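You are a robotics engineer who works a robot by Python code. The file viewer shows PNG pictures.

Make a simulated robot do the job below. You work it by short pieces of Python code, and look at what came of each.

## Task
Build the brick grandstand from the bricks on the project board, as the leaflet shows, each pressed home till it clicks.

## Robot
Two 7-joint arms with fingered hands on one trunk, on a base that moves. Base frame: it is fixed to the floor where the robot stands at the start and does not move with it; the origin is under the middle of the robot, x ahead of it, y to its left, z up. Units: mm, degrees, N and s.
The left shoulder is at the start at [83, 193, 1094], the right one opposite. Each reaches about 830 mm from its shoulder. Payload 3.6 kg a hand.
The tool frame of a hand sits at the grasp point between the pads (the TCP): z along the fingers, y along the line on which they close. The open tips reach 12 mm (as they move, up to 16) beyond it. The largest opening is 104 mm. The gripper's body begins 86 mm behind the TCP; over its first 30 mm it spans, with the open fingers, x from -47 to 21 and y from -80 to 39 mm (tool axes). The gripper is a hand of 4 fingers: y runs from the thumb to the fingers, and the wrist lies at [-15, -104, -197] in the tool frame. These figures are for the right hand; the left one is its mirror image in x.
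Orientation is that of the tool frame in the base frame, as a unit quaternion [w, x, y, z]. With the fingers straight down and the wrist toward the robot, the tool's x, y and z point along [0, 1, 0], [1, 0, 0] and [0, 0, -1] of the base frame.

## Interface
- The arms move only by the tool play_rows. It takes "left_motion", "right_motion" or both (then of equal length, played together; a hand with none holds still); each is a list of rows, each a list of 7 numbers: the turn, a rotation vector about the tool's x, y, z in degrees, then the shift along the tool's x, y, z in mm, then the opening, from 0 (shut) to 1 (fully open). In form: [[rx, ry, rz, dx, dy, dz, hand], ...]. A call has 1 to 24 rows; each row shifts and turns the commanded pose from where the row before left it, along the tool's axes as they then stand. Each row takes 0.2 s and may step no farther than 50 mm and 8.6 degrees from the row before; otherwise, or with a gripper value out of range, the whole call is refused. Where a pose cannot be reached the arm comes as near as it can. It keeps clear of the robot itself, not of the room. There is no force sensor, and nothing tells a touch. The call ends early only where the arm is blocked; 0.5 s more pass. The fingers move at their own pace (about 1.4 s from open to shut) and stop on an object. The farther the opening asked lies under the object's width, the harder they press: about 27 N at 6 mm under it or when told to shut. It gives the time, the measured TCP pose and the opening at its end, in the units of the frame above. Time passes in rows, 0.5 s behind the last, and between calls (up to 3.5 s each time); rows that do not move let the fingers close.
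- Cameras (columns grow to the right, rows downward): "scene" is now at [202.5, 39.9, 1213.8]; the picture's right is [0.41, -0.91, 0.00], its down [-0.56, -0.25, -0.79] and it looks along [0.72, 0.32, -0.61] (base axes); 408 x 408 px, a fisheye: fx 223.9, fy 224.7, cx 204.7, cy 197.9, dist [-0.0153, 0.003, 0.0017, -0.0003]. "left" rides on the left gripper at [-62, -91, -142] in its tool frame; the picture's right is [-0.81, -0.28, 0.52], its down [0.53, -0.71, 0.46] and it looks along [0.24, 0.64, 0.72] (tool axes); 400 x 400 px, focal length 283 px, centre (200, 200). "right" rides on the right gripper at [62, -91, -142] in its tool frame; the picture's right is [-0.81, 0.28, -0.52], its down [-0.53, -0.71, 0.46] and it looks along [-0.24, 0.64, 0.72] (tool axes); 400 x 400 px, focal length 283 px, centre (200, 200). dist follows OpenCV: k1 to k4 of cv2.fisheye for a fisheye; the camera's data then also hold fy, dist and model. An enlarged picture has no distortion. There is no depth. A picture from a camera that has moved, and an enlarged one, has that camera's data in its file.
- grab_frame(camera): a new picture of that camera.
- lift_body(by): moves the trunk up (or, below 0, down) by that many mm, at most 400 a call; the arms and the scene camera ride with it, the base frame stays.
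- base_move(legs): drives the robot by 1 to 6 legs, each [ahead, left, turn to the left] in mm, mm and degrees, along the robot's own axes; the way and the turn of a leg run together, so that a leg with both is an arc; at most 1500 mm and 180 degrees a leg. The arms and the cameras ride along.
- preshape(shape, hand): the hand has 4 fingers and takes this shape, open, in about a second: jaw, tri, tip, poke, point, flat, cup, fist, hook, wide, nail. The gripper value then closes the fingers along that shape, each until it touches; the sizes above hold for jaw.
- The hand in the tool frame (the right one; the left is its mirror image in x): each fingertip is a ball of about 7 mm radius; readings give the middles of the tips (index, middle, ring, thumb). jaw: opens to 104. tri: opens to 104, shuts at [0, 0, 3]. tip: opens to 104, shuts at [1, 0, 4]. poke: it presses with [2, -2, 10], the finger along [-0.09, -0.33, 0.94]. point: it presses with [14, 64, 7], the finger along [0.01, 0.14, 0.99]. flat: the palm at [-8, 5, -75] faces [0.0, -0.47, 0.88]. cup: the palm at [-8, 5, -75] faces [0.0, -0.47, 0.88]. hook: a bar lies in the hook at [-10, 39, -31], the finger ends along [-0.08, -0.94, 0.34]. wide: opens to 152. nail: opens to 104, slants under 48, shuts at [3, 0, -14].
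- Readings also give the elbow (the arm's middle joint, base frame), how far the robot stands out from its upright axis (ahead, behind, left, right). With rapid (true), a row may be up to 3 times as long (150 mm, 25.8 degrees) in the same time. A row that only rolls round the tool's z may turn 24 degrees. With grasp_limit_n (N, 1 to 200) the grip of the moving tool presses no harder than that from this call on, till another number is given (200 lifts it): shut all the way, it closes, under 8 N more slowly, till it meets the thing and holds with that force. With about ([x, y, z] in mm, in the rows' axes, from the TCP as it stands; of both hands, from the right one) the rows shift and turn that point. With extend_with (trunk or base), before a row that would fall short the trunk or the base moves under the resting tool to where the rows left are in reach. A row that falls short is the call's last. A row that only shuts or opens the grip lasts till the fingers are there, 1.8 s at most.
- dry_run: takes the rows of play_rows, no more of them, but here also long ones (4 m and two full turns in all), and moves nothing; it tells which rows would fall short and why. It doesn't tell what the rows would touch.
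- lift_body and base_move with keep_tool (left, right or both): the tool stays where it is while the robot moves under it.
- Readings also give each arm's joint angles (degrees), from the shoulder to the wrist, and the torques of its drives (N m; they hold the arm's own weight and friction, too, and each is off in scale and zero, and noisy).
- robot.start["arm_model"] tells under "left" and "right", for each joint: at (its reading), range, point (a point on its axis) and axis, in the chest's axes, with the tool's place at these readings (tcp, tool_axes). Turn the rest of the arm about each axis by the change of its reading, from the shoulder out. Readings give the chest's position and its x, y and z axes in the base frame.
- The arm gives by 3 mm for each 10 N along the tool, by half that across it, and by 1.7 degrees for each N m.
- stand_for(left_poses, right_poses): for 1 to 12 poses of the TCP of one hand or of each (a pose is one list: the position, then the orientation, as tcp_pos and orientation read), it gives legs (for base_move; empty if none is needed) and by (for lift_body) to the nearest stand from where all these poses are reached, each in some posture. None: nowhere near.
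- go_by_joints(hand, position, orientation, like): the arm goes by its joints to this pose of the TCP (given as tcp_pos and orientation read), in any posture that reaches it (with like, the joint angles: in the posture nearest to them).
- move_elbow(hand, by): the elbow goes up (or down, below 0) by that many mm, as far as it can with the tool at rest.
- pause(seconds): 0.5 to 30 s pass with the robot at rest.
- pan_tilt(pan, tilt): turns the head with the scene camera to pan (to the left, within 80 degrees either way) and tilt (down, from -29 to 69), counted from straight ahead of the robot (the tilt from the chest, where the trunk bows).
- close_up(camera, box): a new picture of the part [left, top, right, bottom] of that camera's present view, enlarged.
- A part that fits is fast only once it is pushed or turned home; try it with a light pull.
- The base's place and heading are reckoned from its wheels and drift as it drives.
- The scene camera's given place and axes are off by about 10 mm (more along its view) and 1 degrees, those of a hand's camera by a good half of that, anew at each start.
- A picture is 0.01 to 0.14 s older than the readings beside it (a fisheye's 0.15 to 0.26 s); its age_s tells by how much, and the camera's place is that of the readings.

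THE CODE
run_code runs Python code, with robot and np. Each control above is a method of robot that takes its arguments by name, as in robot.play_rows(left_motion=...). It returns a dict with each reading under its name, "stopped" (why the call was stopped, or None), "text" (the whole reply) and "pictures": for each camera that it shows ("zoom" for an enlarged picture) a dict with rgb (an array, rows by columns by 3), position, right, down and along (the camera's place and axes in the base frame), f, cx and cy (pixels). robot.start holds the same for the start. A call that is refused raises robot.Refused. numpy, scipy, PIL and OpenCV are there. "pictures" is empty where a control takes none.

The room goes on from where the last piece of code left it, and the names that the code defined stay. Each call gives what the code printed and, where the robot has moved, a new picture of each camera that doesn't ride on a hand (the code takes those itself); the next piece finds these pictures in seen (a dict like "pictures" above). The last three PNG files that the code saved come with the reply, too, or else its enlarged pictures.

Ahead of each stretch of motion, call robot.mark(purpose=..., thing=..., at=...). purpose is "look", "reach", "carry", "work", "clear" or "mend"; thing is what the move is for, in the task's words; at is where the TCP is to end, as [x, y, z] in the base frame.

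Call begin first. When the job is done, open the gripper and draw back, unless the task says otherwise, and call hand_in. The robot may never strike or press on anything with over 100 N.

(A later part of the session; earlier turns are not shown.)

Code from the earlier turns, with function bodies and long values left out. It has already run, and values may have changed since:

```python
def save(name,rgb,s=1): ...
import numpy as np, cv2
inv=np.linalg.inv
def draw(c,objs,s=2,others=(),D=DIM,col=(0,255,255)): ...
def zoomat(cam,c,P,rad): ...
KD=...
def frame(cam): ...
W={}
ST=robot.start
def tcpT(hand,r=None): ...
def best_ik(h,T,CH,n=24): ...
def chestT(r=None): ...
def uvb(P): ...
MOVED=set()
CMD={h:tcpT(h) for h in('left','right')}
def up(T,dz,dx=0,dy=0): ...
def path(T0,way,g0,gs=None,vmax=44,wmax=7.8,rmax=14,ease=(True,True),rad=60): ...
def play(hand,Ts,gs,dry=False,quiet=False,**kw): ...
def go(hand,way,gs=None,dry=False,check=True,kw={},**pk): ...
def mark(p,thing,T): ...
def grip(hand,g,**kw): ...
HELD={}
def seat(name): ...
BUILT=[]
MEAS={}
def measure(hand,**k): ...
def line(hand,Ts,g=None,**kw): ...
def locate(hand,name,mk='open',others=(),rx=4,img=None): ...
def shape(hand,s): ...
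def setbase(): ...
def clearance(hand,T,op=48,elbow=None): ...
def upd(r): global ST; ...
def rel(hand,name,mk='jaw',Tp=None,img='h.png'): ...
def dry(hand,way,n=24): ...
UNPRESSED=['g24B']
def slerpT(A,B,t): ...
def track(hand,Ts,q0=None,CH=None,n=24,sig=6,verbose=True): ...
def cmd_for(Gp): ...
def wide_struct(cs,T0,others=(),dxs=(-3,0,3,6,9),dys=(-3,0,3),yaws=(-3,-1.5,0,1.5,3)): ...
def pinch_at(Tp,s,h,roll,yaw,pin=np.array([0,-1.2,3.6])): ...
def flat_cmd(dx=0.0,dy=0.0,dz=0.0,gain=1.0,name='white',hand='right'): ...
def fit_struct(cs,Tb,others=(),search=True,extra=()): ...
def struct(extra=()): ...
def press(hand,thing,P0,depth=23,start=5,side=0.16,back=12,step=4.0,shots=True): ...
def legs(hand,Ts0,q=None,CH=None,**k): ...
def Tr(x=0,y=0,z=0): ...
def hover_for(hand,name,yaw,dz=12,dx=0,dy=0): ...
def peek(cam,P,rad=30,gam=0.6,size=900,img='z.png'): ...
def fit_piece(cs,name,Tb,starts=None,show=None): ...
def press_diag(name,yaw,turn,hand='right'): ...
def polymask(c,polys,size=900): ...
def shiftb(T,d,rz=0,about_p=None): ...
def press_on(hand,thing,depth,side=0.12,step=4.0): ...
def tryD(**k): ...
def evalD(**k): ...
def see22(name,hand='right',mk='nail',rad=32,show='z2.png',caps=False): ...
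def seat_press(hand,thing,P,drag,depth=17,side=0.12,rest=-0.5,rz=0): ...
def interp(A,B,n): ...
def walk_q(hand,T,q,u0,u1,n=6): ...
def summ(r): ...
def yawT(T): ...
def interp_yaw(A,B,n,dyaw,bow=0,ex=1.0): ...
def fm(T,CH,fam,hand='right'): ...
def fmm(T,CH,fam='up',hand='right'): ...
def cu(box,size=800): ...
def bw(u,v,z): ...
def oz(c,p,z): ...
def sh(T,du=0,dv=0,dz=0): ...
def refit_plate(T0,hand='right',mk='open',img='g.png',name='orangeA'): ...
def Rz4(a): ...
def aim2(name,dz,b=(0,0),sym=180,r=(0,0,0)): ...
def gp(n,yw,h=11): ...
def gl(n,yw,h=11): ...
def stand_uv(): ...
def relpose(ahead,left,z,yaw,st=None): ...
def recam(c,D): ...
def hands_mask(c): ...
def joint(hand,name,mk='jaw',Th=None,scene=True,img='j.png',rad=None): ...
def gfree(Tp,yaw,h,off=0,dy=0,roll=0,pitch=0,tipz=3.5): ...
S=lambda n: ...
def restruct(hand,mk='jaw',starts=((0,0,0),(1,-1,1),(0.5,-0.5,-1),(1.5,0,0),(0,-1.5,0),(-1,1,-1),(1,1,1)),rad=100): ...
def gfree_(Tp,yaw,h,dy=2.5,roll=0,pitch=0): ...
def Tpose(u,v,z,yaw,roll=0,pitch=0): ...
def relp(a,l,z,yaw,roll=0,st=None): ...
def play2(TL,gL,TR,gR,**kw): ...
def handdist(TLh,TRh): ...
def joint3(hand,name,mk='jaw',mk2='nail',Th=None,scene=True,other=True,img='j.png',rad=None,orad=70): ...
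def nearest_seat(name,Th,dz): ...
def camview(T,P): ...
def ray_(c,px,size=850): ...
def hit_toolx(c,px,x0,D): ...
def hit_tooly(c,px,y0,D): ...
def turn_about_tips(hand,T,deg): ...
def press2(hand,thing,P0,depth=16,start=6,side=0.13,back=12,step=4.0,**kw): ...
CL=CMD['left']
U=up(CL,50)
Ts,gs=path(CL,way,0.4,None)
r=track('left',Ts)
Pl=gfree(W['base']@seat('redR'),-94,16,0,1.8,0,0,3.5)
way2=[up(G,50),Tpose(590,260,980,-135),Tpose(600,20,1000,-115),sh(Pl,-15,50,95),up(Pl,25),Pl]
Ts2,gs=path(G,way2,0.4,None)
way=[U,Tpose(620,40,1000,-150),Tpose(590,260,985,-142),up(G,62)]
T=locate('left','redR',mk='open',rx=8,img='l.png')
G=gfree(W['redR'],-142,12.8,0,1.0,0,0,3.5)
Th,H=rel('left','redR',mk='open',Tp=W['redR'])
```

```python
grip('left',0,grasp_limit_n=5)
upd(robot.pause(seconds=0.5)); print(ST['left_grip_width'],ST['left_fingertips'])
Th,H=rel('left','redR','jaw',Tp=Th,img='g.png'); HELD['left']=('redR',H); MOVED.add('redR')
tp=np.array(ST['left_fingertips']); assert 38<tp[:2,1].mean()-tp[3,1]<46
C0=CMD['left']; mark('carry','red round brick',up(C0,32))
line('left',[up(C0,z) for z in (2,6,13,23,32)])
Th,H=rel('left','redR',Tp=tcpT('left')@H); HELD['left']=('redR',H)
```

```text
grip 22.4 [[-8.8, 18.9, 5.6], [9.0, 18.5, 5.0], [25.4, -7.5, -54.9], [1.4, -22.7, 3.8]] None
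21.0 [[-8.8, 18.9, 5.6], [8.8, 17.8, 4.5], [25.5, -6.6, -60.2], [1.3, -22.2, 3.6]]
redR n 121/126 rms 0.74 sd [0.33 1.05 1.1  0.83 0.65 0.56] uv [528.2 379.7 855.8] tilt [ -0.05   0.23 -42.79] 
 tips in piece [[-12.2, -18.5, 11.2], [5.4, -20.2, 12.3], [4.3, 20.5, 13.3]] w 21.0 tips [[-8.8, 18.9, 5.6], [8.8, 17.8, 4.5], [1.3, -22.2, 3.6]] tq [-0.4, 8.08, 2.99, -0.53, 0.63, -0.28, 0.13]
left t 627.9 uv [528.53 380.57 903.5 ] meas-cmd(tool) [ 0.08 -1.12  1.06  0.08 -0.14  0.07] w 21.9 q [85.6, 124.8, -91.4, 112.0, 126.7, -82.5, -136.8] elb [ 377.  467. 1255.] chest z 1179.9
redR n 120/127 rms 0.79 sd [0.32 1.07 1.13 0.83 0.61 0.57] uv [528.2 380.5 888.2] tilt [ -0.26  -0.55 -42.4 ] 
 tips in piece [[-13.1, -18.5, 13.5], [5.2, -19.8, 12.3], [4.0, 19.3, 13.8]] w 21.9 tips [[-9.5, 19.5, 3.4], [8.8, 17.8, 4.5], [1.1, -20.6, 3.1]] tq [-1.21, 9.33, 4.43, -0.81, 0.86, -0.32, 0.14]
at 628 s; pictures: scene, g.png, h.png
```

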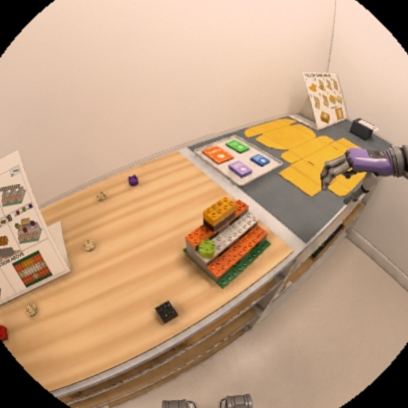

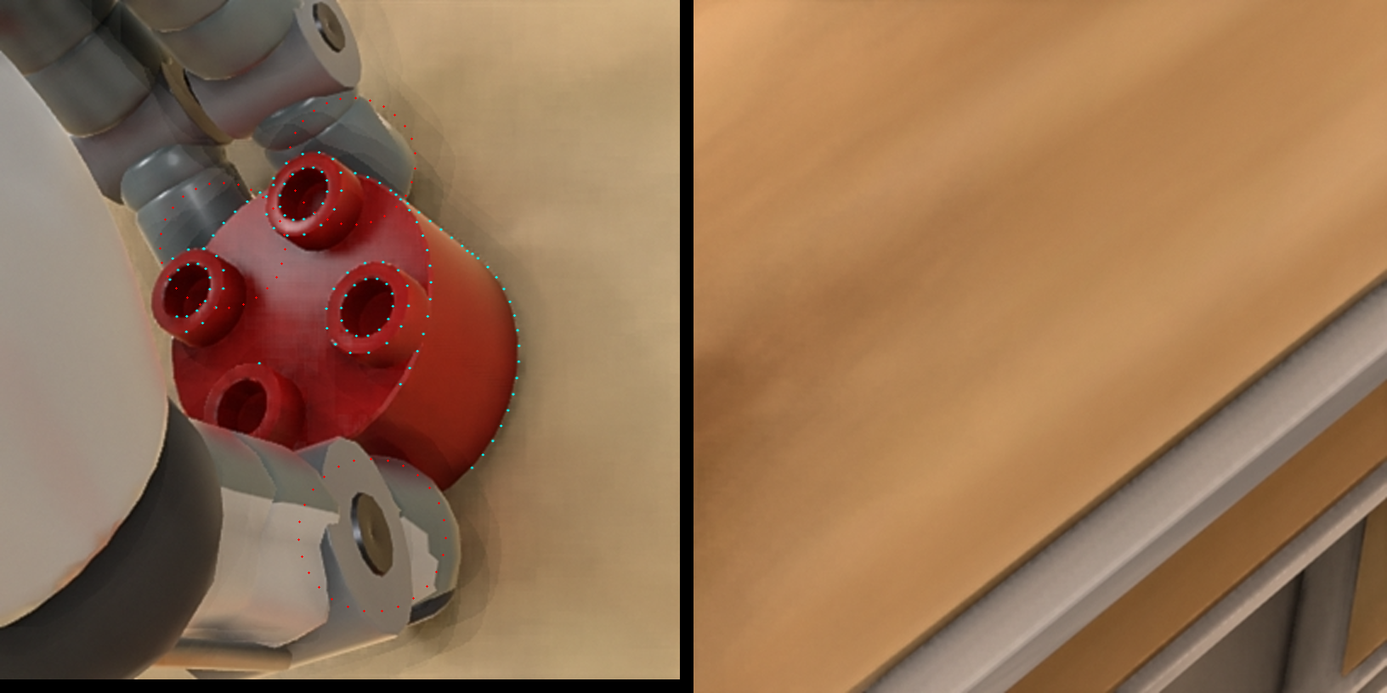

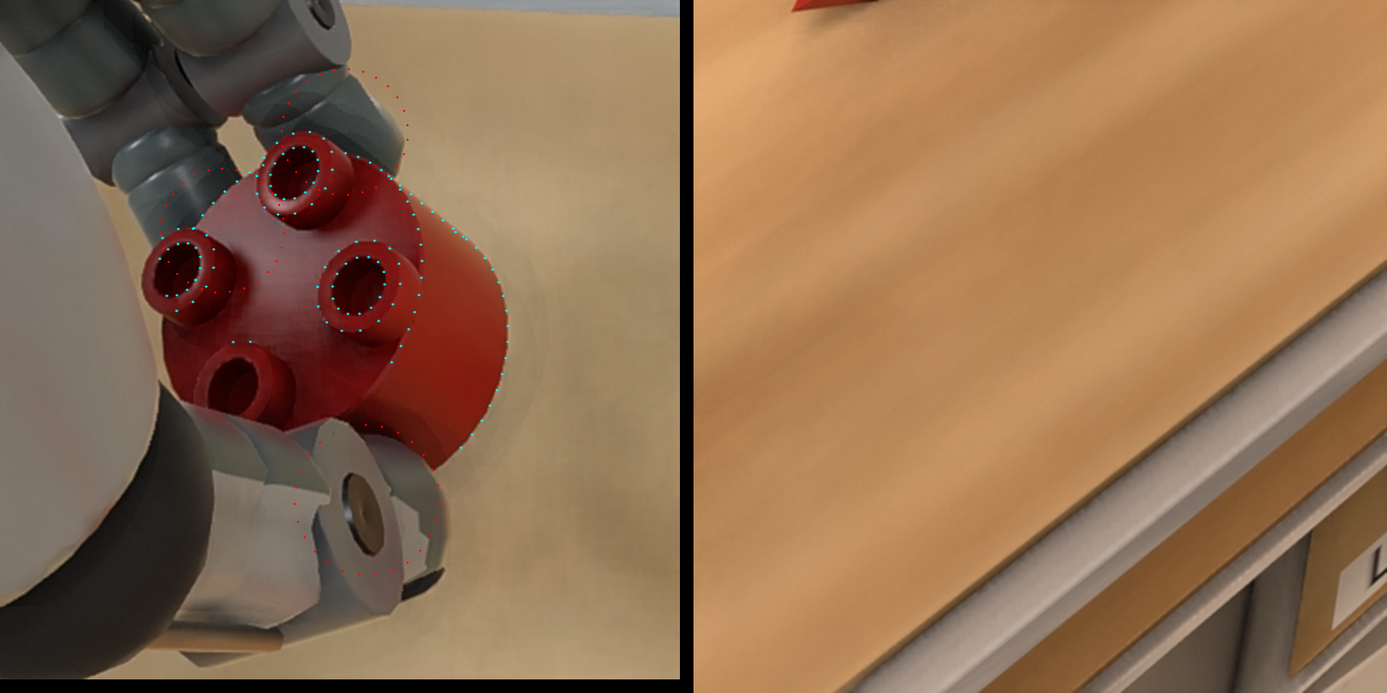

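```python
Hr=hover_for('left','redR',-94,dz=26,dx=-7); print(yawT(Hr),uvb(Hr[:3,3]))
way=[Tpose(565,320,960,-142),Tpose(610,150,995,-135),Tpose(585,-60,1005,-118),sh(Hr,-8,45,70),up(Hr,18),Hr]
Ts,gs=path(CMD['left'],way,0,None,vmax=38); r=track('left',Ts,verbose=False); print(len(Ts),summ(r),min(handdist(T,CMD['right']) for T in Ts))
print([uvb(T[:3,3])[0].round().tolist() for T in Ts[-10:]])
mark('carry','red round brick',Hr)
go('left',way,None,vmax=38)
measure('left',scene=False); setbase()
MEAS.pop('Ds',None); MEAS.pop('Do',None)
T=joint3('left','redR',mk='jaw',mk2='open',Th=MEAS['Tt']@H)
```

```text
-93.56716501245504 [[ 521.14 -286.74  931.67]]
23 m 18 step 13 err 0.0 139.80760140264294
[[580.0, -64.0, 1004.0], [569.0, -100.0, 1004.0], [556.0, -134.0, 1004.0], [542.0, -168.0, 1003.0], [529.0, -203.0, 1002.0], [519.0, -237.0, 994.0], [518.0, -267.0, 973.0], [520.0, -282.0, 952.0], [521.0, -287.0, 938.0], [521.0, -287.0, 932.0]]
23 rows: every row is in reach
left t 632.9 uv [ 522.69 -287.48  931.9 ] meas-cmd(tool) [ 1.58  0.64 -0.25  0.03  0.04  0.06] w 21.9 q [98.7, 19.4, -76.7, 106.6, 61.6, -66.6, 22.3] elb [ 638.   84. 1080.] chest z 1182.8
held n 239/254 rms 0.79 sd [0.26 0.88 0.93 0.69 0.54 0.46] moved in hand [-0.22  0.23  0.12 -0.15  0.4   0.09]
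struct n 1502/1715 rms 0.90 sd [0.06 0.1  0.15 0.07 0.1  0.05] vs map [ 0.29  3.16 -0.5   0.17 -0.   -0.11]
ERR hand cam [-8.97 -2.65 26.68 -0.2   0.21  0.09]
scene struct n 2435/2617 rms 0.76 sd [0.08 0.14 0.22 0.05 0.08 0.04] [-0.2  1.2  3.8 -0.1  0.1  0.2]
other struct n 1766/1986 rms 1.02 sd [0.21 0.17 0.14 0.06 0.09 0.07] [ 0.3 -0.8  1.4 -0.1  0.   0. ]
JOINT3 redR [-8.97 -2.33 27.01] [0.1  0.14 0.16] n 227/254 rms 0.87 sd [0.16 0.18 0.09 0.46 0.42 0.48]
at 633 s; pictures: scene, m.png, j.png
```

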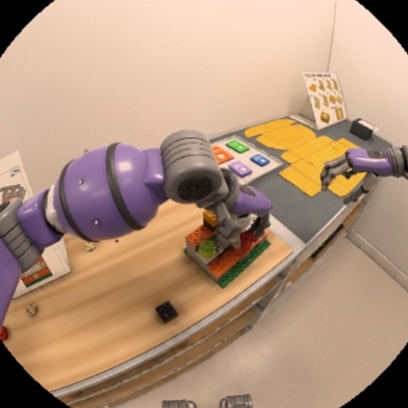

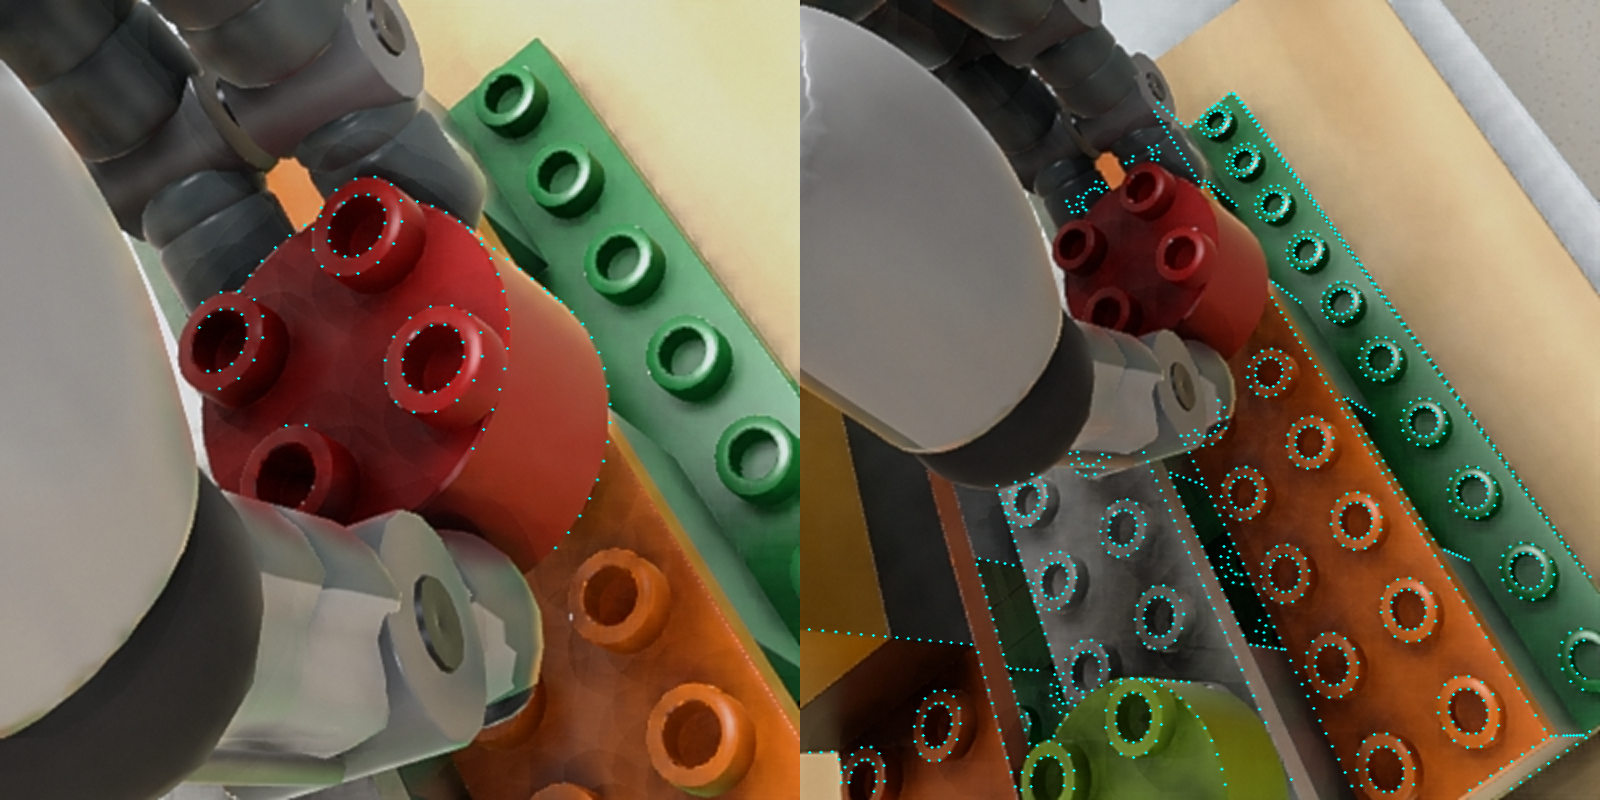

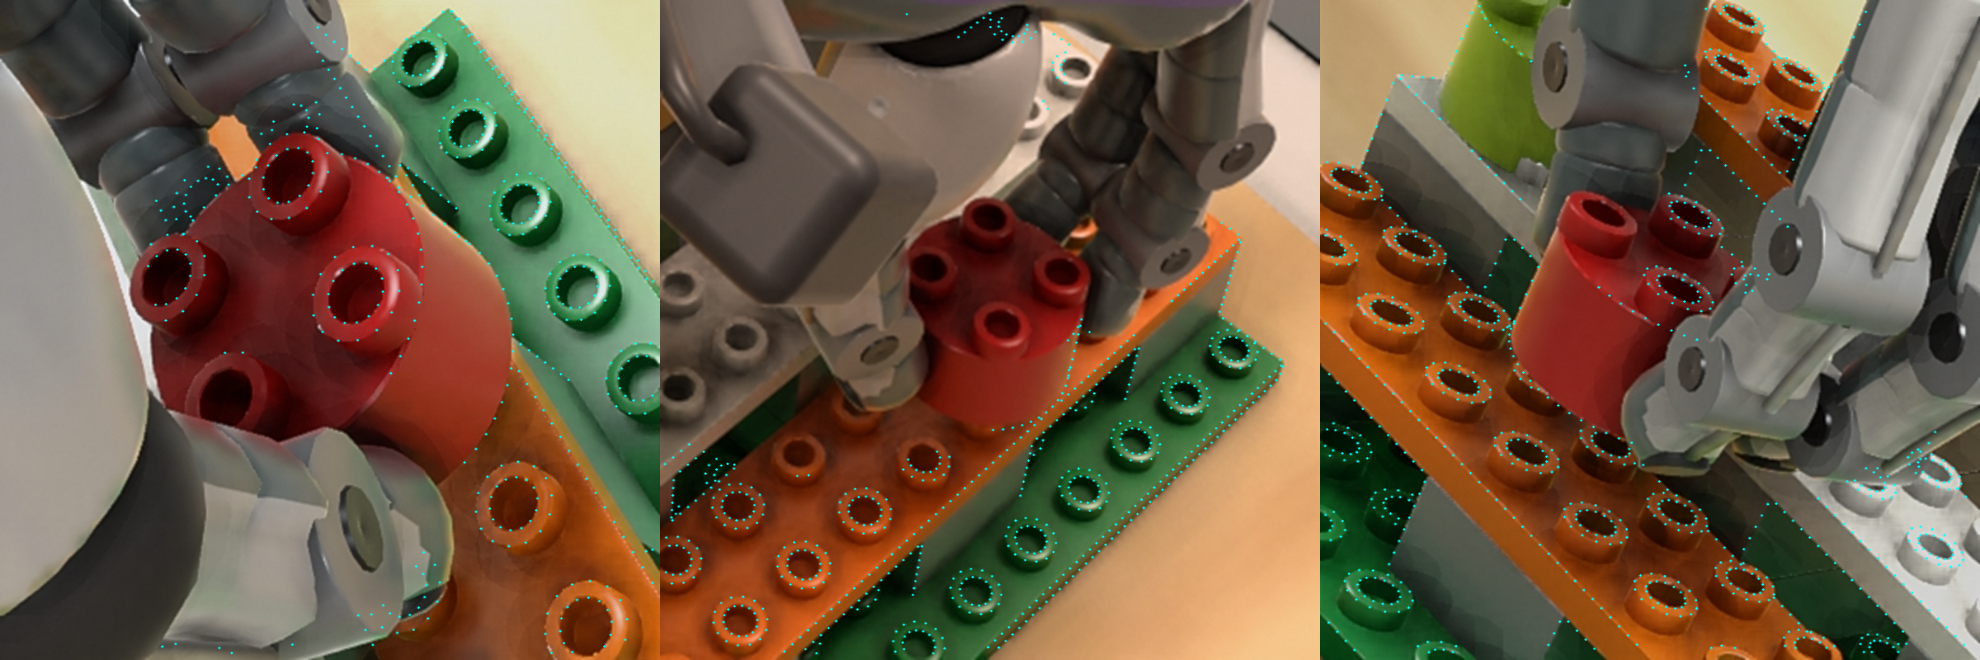

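```python
H=inv(MEAS['Tt'])@MEAS['Th']; HELD['left']=('redR',H)
A=aim2('redR',7,b=(-1.5,0),sym=90)
mark('carry','red round brick',A)
line('left',[slerpT(CMD['left'],A,t) for t in (.25,.55,.8,.95,1)])
measure('left',scene=False); setbase()
T=joint3('left','redR',mk='jaw',mk2='open',Th=MEAS['Tt']@H)
```

```text
left t 634.1 uv [ 529.4  -284.31  912.2 ] meas-cmd(tool) [ 1.15  0.66 -0.53 -0.01 -0.12 -0.1 ] w 21.9 q [96.7, 20.5, -77.5, 105.7, 60.4, -64.5, 20.5] elb [ 635.   92. 1070.] chest z 1182.8
held n 239/254 rms 0.71 sd [0.27 0.92 0.95 0.69 0.51 0.46] moved in hand [ 0.01 -0.26 -0.28 -0.24 -0.02  0.  ]
struct n 1465/1679 rms 0.89 sd [0.05 0.09 0.13 0.07 0.09 0.05] vs map [ 0.34 -0.54 -0.8   0.13  0.12 -0.01]
ERR hand cam [-1.67 -0.62  7.58 -0.24  0.13  0.12]
scene struct n 2057/2290 rms 0.76 sd [0.08 0.14 0.23 0.06 0.09 0.04] [-0.6  1.6  4.6 -0.  -0.   0.2]
other struct n 1621/1853 rms 1.02 sd [0.21 0.17 0.14 0.06 0.09 0.07] [ 0.1 -0.3  2.2 -0.1 -0.1  0. ]
JOINT3 redR [-1.79 -0.34  7.98] [-0.06  0.23  0.1 ] n 238/257 rms 0.93 sd [0.15 0.19 0.1  0.48 0.4  0.46]
at 634 s; pictures: scene, m.png, j.png
```

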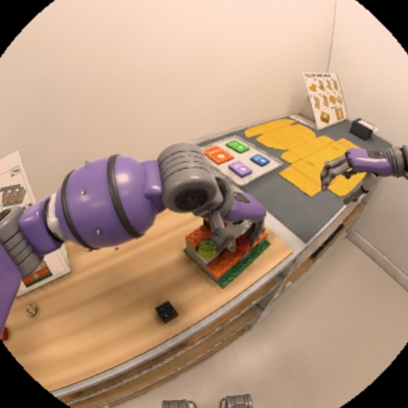

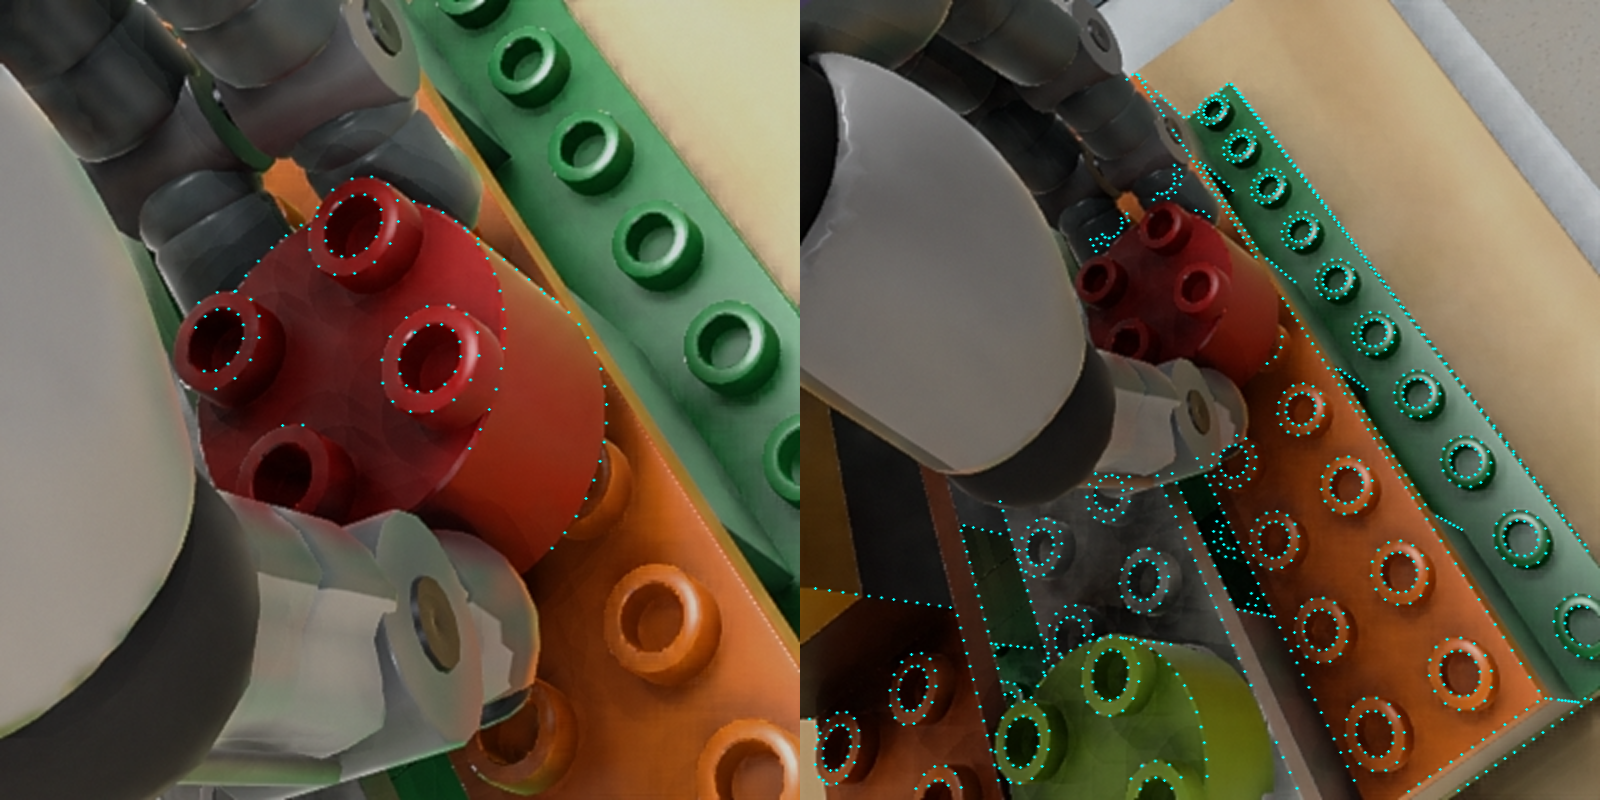

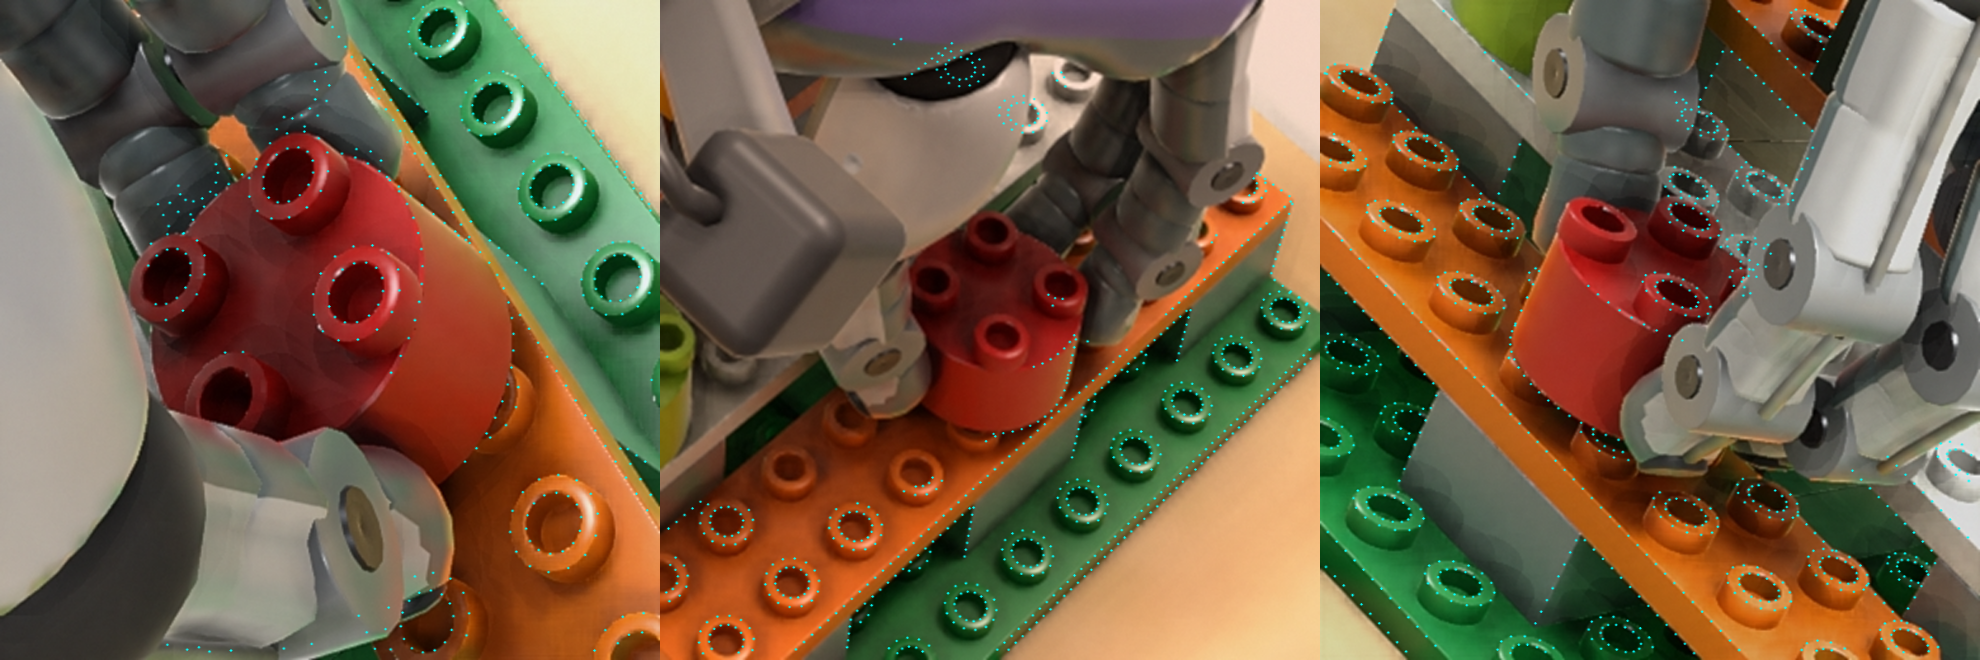

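```python
H=inv(MEAS['Tt'])@MEAS['Th']; HELD['left']=('redR',H)
A=aim2('redR',3.6,b=(0,0),sym=90)
mark('carry','red round brick',A)
line('left',[up(A,1.8),A])
measure('left',scene=False); setbase()
T=joint3('left','redR',mk='jaw',mk2='open',Th=MEAS['Tt']@H)
```

```text
left t 634.7 uv [ 531.58 -284.08  907.9 ] meas-cmd(tool) [ 1.68  0.89 -0.61 -0.11 -0.34 -0.2 ] w 21.9 q [96.3, 20.7, -77.7, 105.5, 60.1, -64.0, 20.1] elb [ 638.   95. 1070.] chest z 1182.8
held n 239/254 rms 0.75 sd [0.28 0.96 0.99 0.73 0.5  0.44] moved in hand [ 0.01 -0.32 -0.33 -0.35 -0.04 -0.15]
struct n 1433/1644 rms 0.90 sd [0.05 0.09 0.13 0.06 0.09 0.05] vs map [0.2  0.28 0.3  0.08 0.1  0.07]
ERR hand cam [ 0.27 -0.49  3.68 -0.44  0.21 -0.05]
scene struct n 2016/2323 rms 0.72 sd [0.08 0.14 0.22 0.06 0.09 0.04] [-0.7  1.3  4.2  0.  -0.   0.1]
other struct n 1563/1769 rms 1.03 sd [0.22 0.18 0.14 0.06 0.09 0.07] [-0.2 -0.5  1.9 -0.  -0.2 -0.1]
JOINT3 redR [ 0.27 -0.12  4.03] [-0.01  0.1   0.22] n 225/252 rms 0.90 sd [0.16 0.19 0.1  0.48 0.4  0.47]
at 635 s; pictures: scene, m.png, j.png
```

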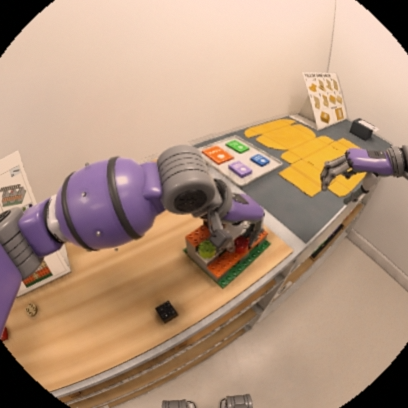

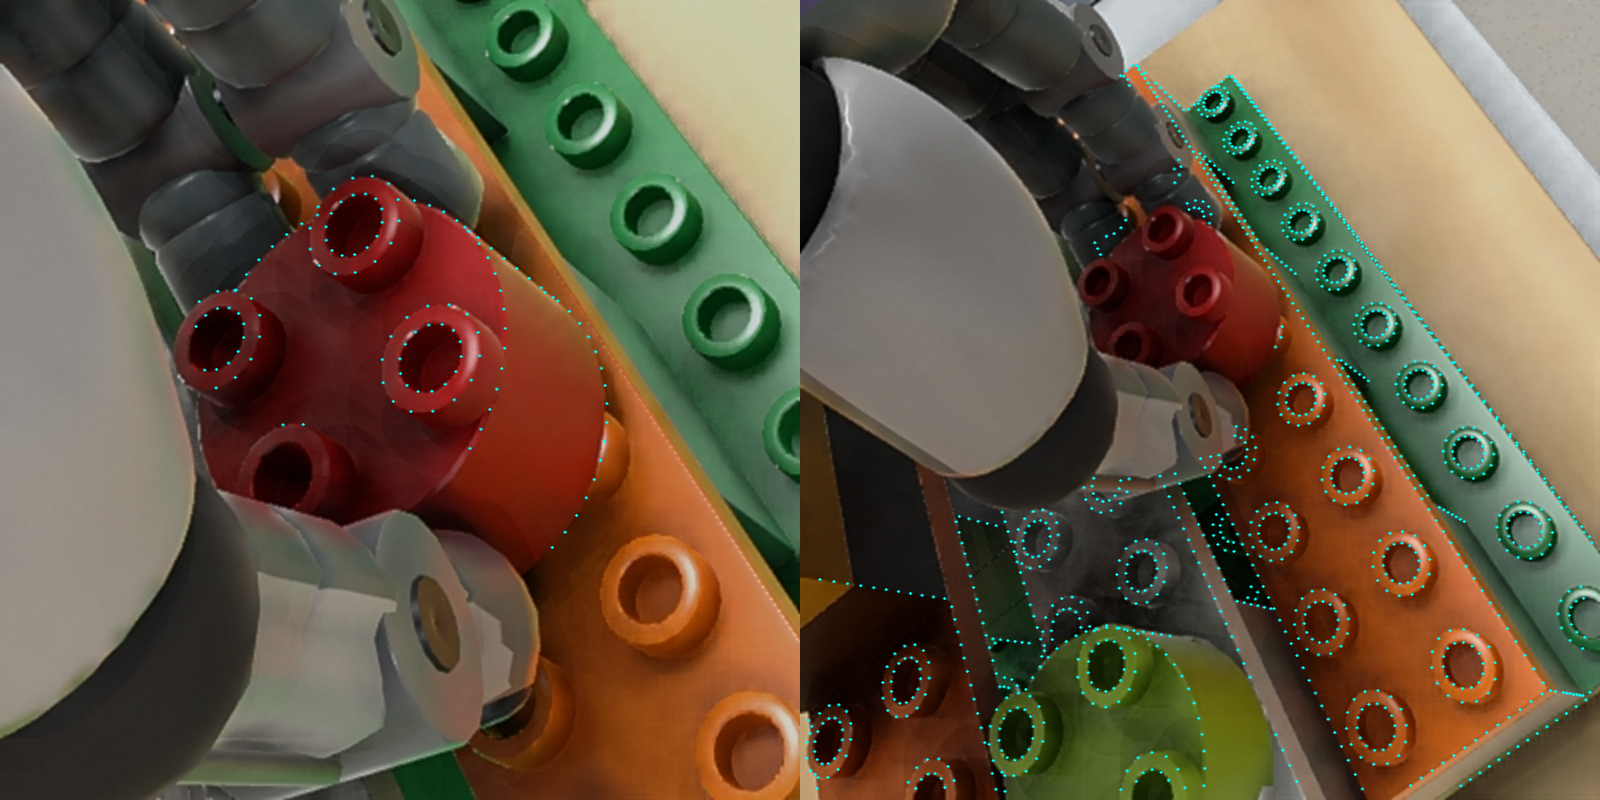

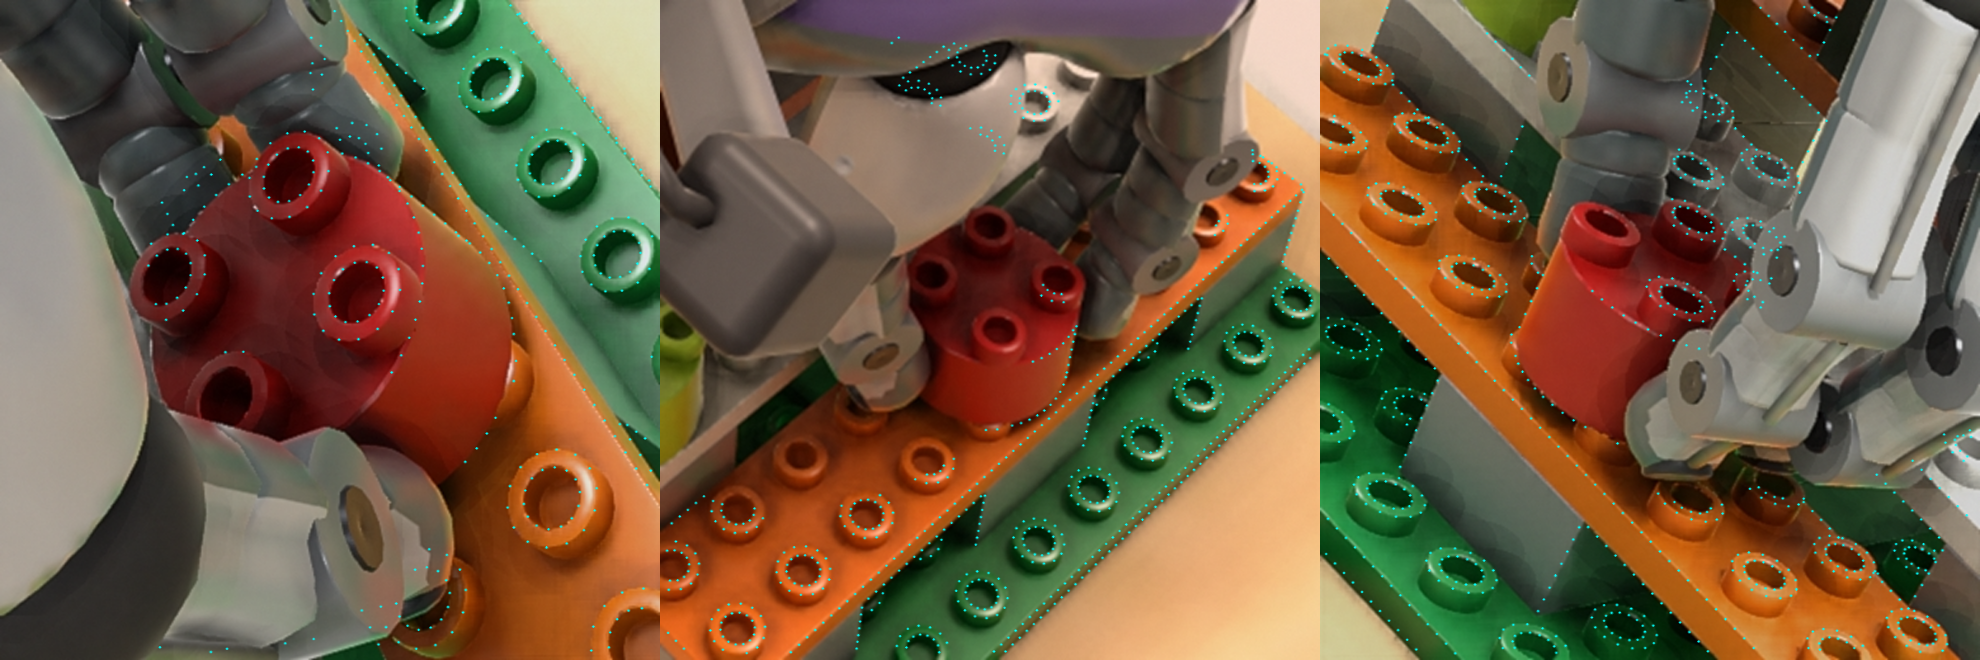

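```python
H=inv(MEAS['Tt'])@MEAS['Th']; HELD['left']=('redR',H)
A=aim2('redR',3.6,b=(0,0),sym=90); mark('work','red round brick',up(A,-1.4))
line('left',[A,up(A,-1.4),up(A,-1.4)],quiet=True)
mark('clear','red round brick',up(A,35))
play('left',[up(A,0.6)],[0.36],quiet=True); grip('left',0.36)
setbase(); BUILT.append('redR'); UNPRESSED.append('redR'); HELD.pop('left')
res,z2=restruct('left',starts=((0,0,0),)); MEAS['Tb']=res[0][1]; setbase()
T=joint3('left','redR',mk='jaw',mk2='open',Th=nearest_seat('redR',MEAS['Th'],3.6)); W['redR']=T
```

```text
grip 35.2 [[-9.2, 25.6, 3.8], [8.7, 26.1, 4.4], [24.5, -5.3, -57.2], [0.5, -27.1, 3.8]] None
(0, 0, 0) n 1300/1575 rms 1.11 sd [0.09 0.12 0.14 0.11 0.11 0.07] [ 0.06 -0.4   2.2  -0.22 -0.17 -0.01]
scene struct n 1916/2232 rms 0.78 sd [0.08 0.14 0.23 0.06 0.09 0.04] [-0.4  1.6  2.   0.3  0.1  0.2]
other struct n 1515/1719 rms 1.03 sd [0.21 0.18 0.14 0.06 0.09 0.07] [ 0.1 -0.1 -0.3  0.2  0.  -0. ]
JOINT3 redR [-0.14  0.02  3.49] [-0.14 -0.04 -0.2 ] n 283/308 rms 0.92 sd [0.15 0.17 0.09 0.43 0.38 0.42]
at 637 s; pictures: scene, j.png
```

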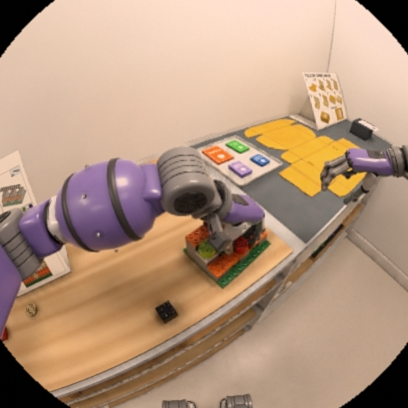

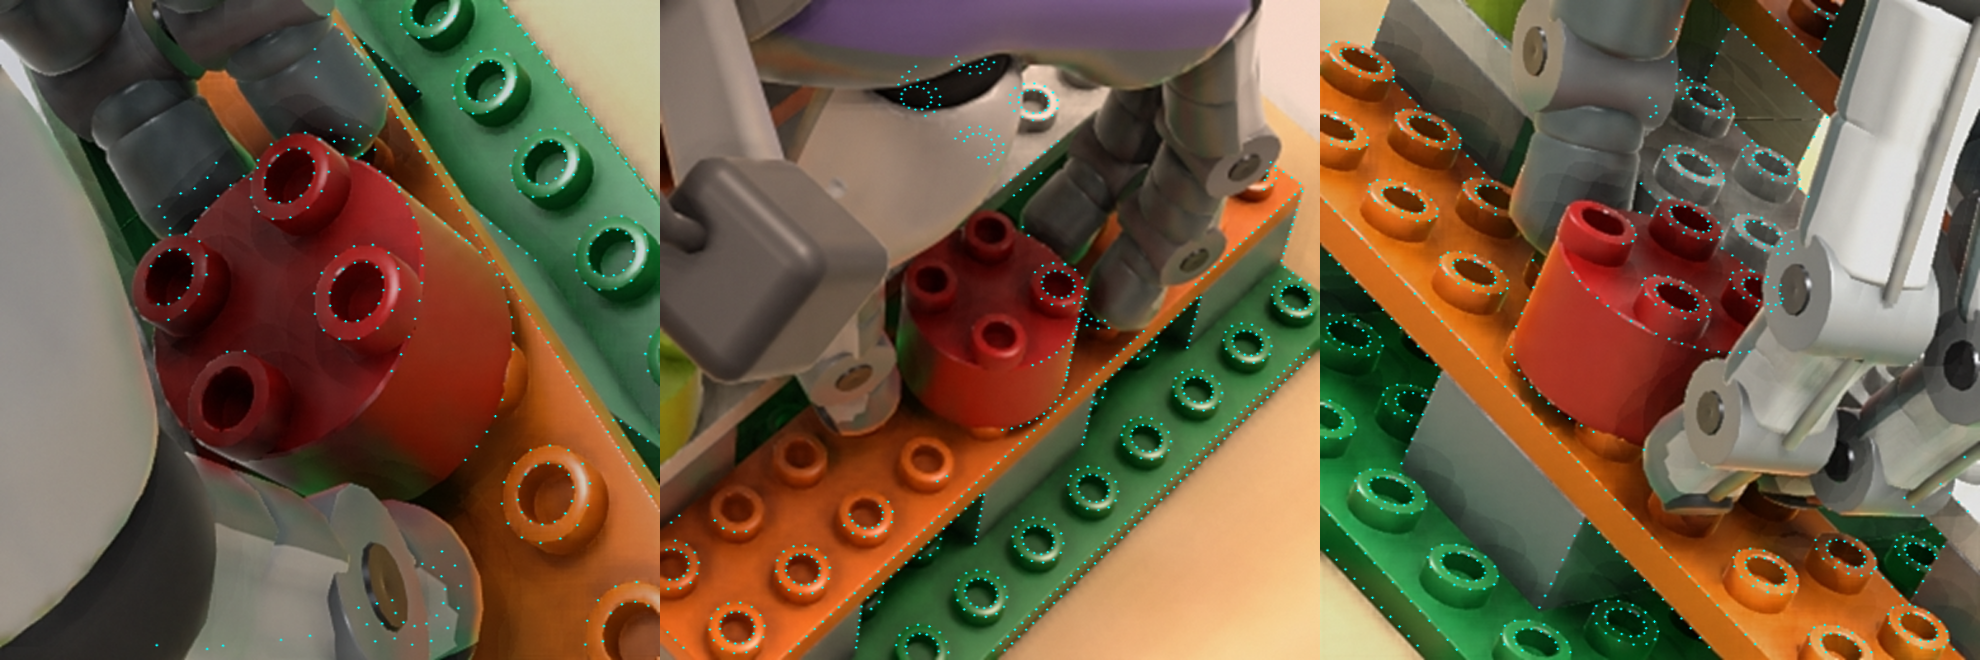

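```python
CL=CMD['left']; U=sh(CL,-6,0,78)
s0=frame('scene'); z=hands_mask(zoomat('scene',s0,W['purple'][:3,3]+[0,0,8],45)); save('a.png',draw(z,[(KD['purple'],W['purple'])],2))
for yw in (-7,-97):
  for roll in (0,8,14):
    G=gfree(W['purple'],yw,12.8,0,1.0,roll,0,3.5)
    way=[U,sh(G,-120,30,120),sh(G,-8,4,42),G]
    Ts,gs=path(CL,way,0.4,None); r=track('left',Ts,verbose=False)
    Pl=gfree(W['base']@seat('purple'),-86,16.4,0,1.0,roll,0,3.5)
    Ts2,gs=path(G,[sh(G,-10,0,50),sh(Pl,60,10,90),sh(Pl,-6,0,40),Pl],0.4,None); r2=track('left',Ts2,q0=r[-1][3],verbose=False)
    print(yw,roll,summ(r),r[-1][3].round(),r[-1][4].round(),clearance('left',G,elbow=bw(*r[-1][4])),min(clearance('left',T,elbow=bw(*o[4]))['panel'][0] for T,o in zip(Ts,r)),'|',summ(r2),r2[-1][3].round(),round(handdist(Pl,CMD['right'])))
```

```text
-7 0 m 30 step 14 err 0.0 [ 99.  12. -64.  40.  33. -66.  54.] [ 627.   50. 1088.] {'panel': (97, 'forearm'), 'strut': (164, 'forearm'), 'wall': (51, 'finger')} 95 | m 35 step 9 err 0.0 [ 120.   12. -101.   89.   74.  -46.   31.] 113
-7 8 m 24 step 15 err 0.0 [104.   4. -72.  26.  35. -65.  50.] [ 611.    8. 1108.] {'panel': (133, 'forearm'), 'strut': (207, 'forearm'), 'wall': (51, 'finger')} 111 | m 30 step 11 err 0.0 [ 130.    7. -113.   93.   69.  -41.   43.] 104
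-7 14 m 17 step 19 err 19.1 [105.  -0. -77.  19.  36. -66.  49.] [ 566.  -53. 1128.] {'panel': (186, 'forearm'), 'strut': (265, 'forearm'), 'wall': (52, 'finger')} 111 | m 13 step 16 err 1.8 [ 126.    7. -108.   95.   59.  -50.   44.] 98
-97 0 m 23 step 25 err 61.2 [ 99.  16. -50.  29.  83. -73. -66.] [ 626.   27. 1129.] {'panel': (56, 'forearm'), 'strut': (133, 'forearm'), 'wall': (43, 'forearm')} 48 | m 23 step 16 err 56.3 [ 132.    8. -117.   89.   83.  -33.   35.] 113
-97 8 m 14 step 34 err 34.5 [ 98.  11. -31.  25.  62. -71. -73.] [ 625.   22. 1142.] {'panel': (62, 'forearm'), 'strut': (140, 'forearm'), 'wall': (70, 'wrist')} 43 | m 23 step 17 err 28.2 [ 92.   7. -67.  93.  45. -76.  17.] 104
-97 14 m 12 step 27 err 11.8 [ 97.  15. -41.  30.  71. -64. -72.] [ 626.   28. 1127.] {'panel': (61, 'forearm'), 'strut': (138, 'forearm'), 'wall': (86, 'palm')} 41 | m 22 step 20 err 5.3 [ 94.   7. -71.  95.  40. -77.  20.] 98
at 637 s; pictures: a.png
```

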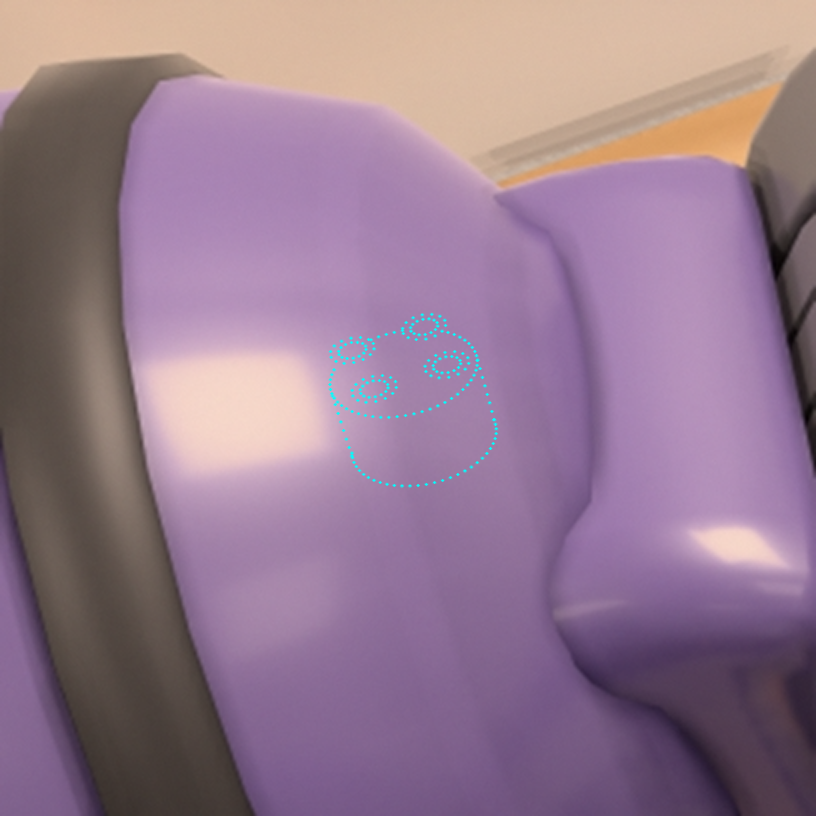

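```python
G=gfree(W['purple'],-9,12.8,0,1.0,5,0,3.5)
mark('reach','purple round brick',G)
way=[sh(CL,-2,0,30),sh(CL,-4,0,92),Tpose(770,-210,1000,-40,3),sh(G,-8,2,44)]
Ts,gs=path(CL,way,0.36,None); print([uvb(T[:3,3])[0].round().tolist() for T in Ts[:9]],summ(track('left',Ts,verbose=False)))
go('left',way,[0.36,0.36,0.46,0.46],kw=dict(grasp_limit_n=20))
T=locate('left','purple',mk='open',rx=8,img='l.png')
```

```text
[[529.0, -283.0, 922.0], [527.0, -283.0, 952.0], [538.0, -279.0, 991.0], [561.0, -272.0, 998.0], [593.0, -263.0, 1000.0], [627.0, -253.0, 1000.0], [661.0, -243.0, 1000.0], [695.0, -232.0, 1000.0], [729.0, -222.0, 999.0]] m 30 step 11 err 0.0
16 rows: every row is in reach
left t 640.4 uv [ 909.5  -195.19  919.7 ] meas-cmd(tool) [ 0.58  0.73 -0.69  0.01 -0.04  0.09] w 44.5 q [106.8, 13.9, -75.1, 44.2, 41.4, -71.4, 54.0] elb [ 636.   54. 1120.] chest z 1182.6
purple vs map [-1.75  3.47 -2.19  0.    0.   -0.27] score 0.62 n 196/199 rms 0.74 sd [0.41 0.28 0.69 0.42]
at 640 s; pictures: scene, l.png
```

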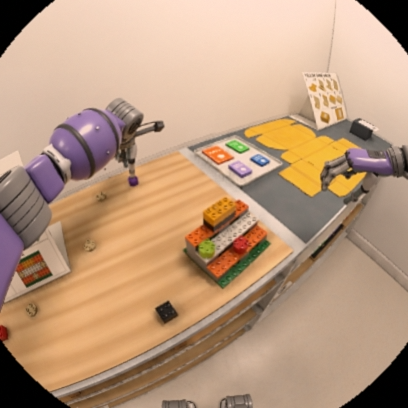

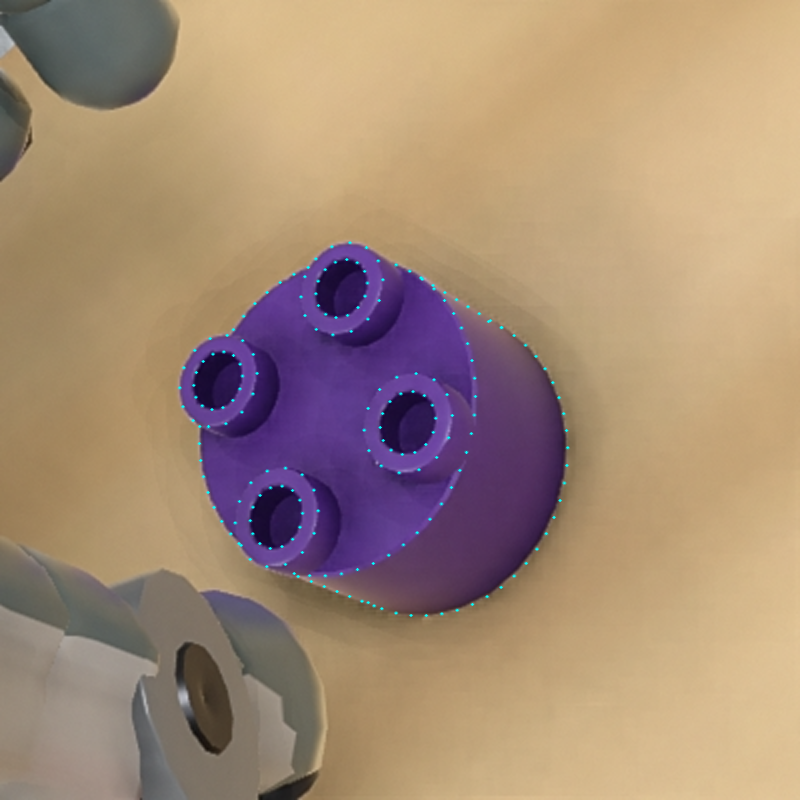

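```python
W['purple']=T
G=gfree(W['purple'],-11.5,12.8,0,1.0,5,0,3.5)
mark('reach','purple round brick',G)
go('left',[up(G,20),G],[0.44,0.42],vmax=14,check=False)
Th,H=rel('left','purple',mk='open',Tp=W['purple'])
```

```text
left t 642.0 uv [ 914.5  -195.67  871.9 ] meas-cmd(tool) [-1.83 -0.4   0.71  0.15 -0.36 -0.21] w 42.6 q [103.0, 11.7, -74.6, 37.8, 40.4, -63.9, 51.2] elb [ 630.   41. 1100.] chest z 1182.7
purple n 175/178 rms 0.65 sd [0.61 0.37 0.63 0.57 0.56 0.48] uv [ 912.9 -195.5  857.2] tilt [-0.08 -0.09 -5.55] 
 tips in piece [[29.1, -11.8, 11.1], [31.3, 5.8, 13.1], [-28.6, 2.4, 13.7]] w 42.6 tips [[-8.3, 28.7, 4.5], [9.6, 29.1, 4.0], [0.2, -30.1, 2.9]] tq [15.15, -0.95, 2.37, 1.66, -0.57, 0.34, 0.13]
at 642 s; pictures: scene, h.png
```

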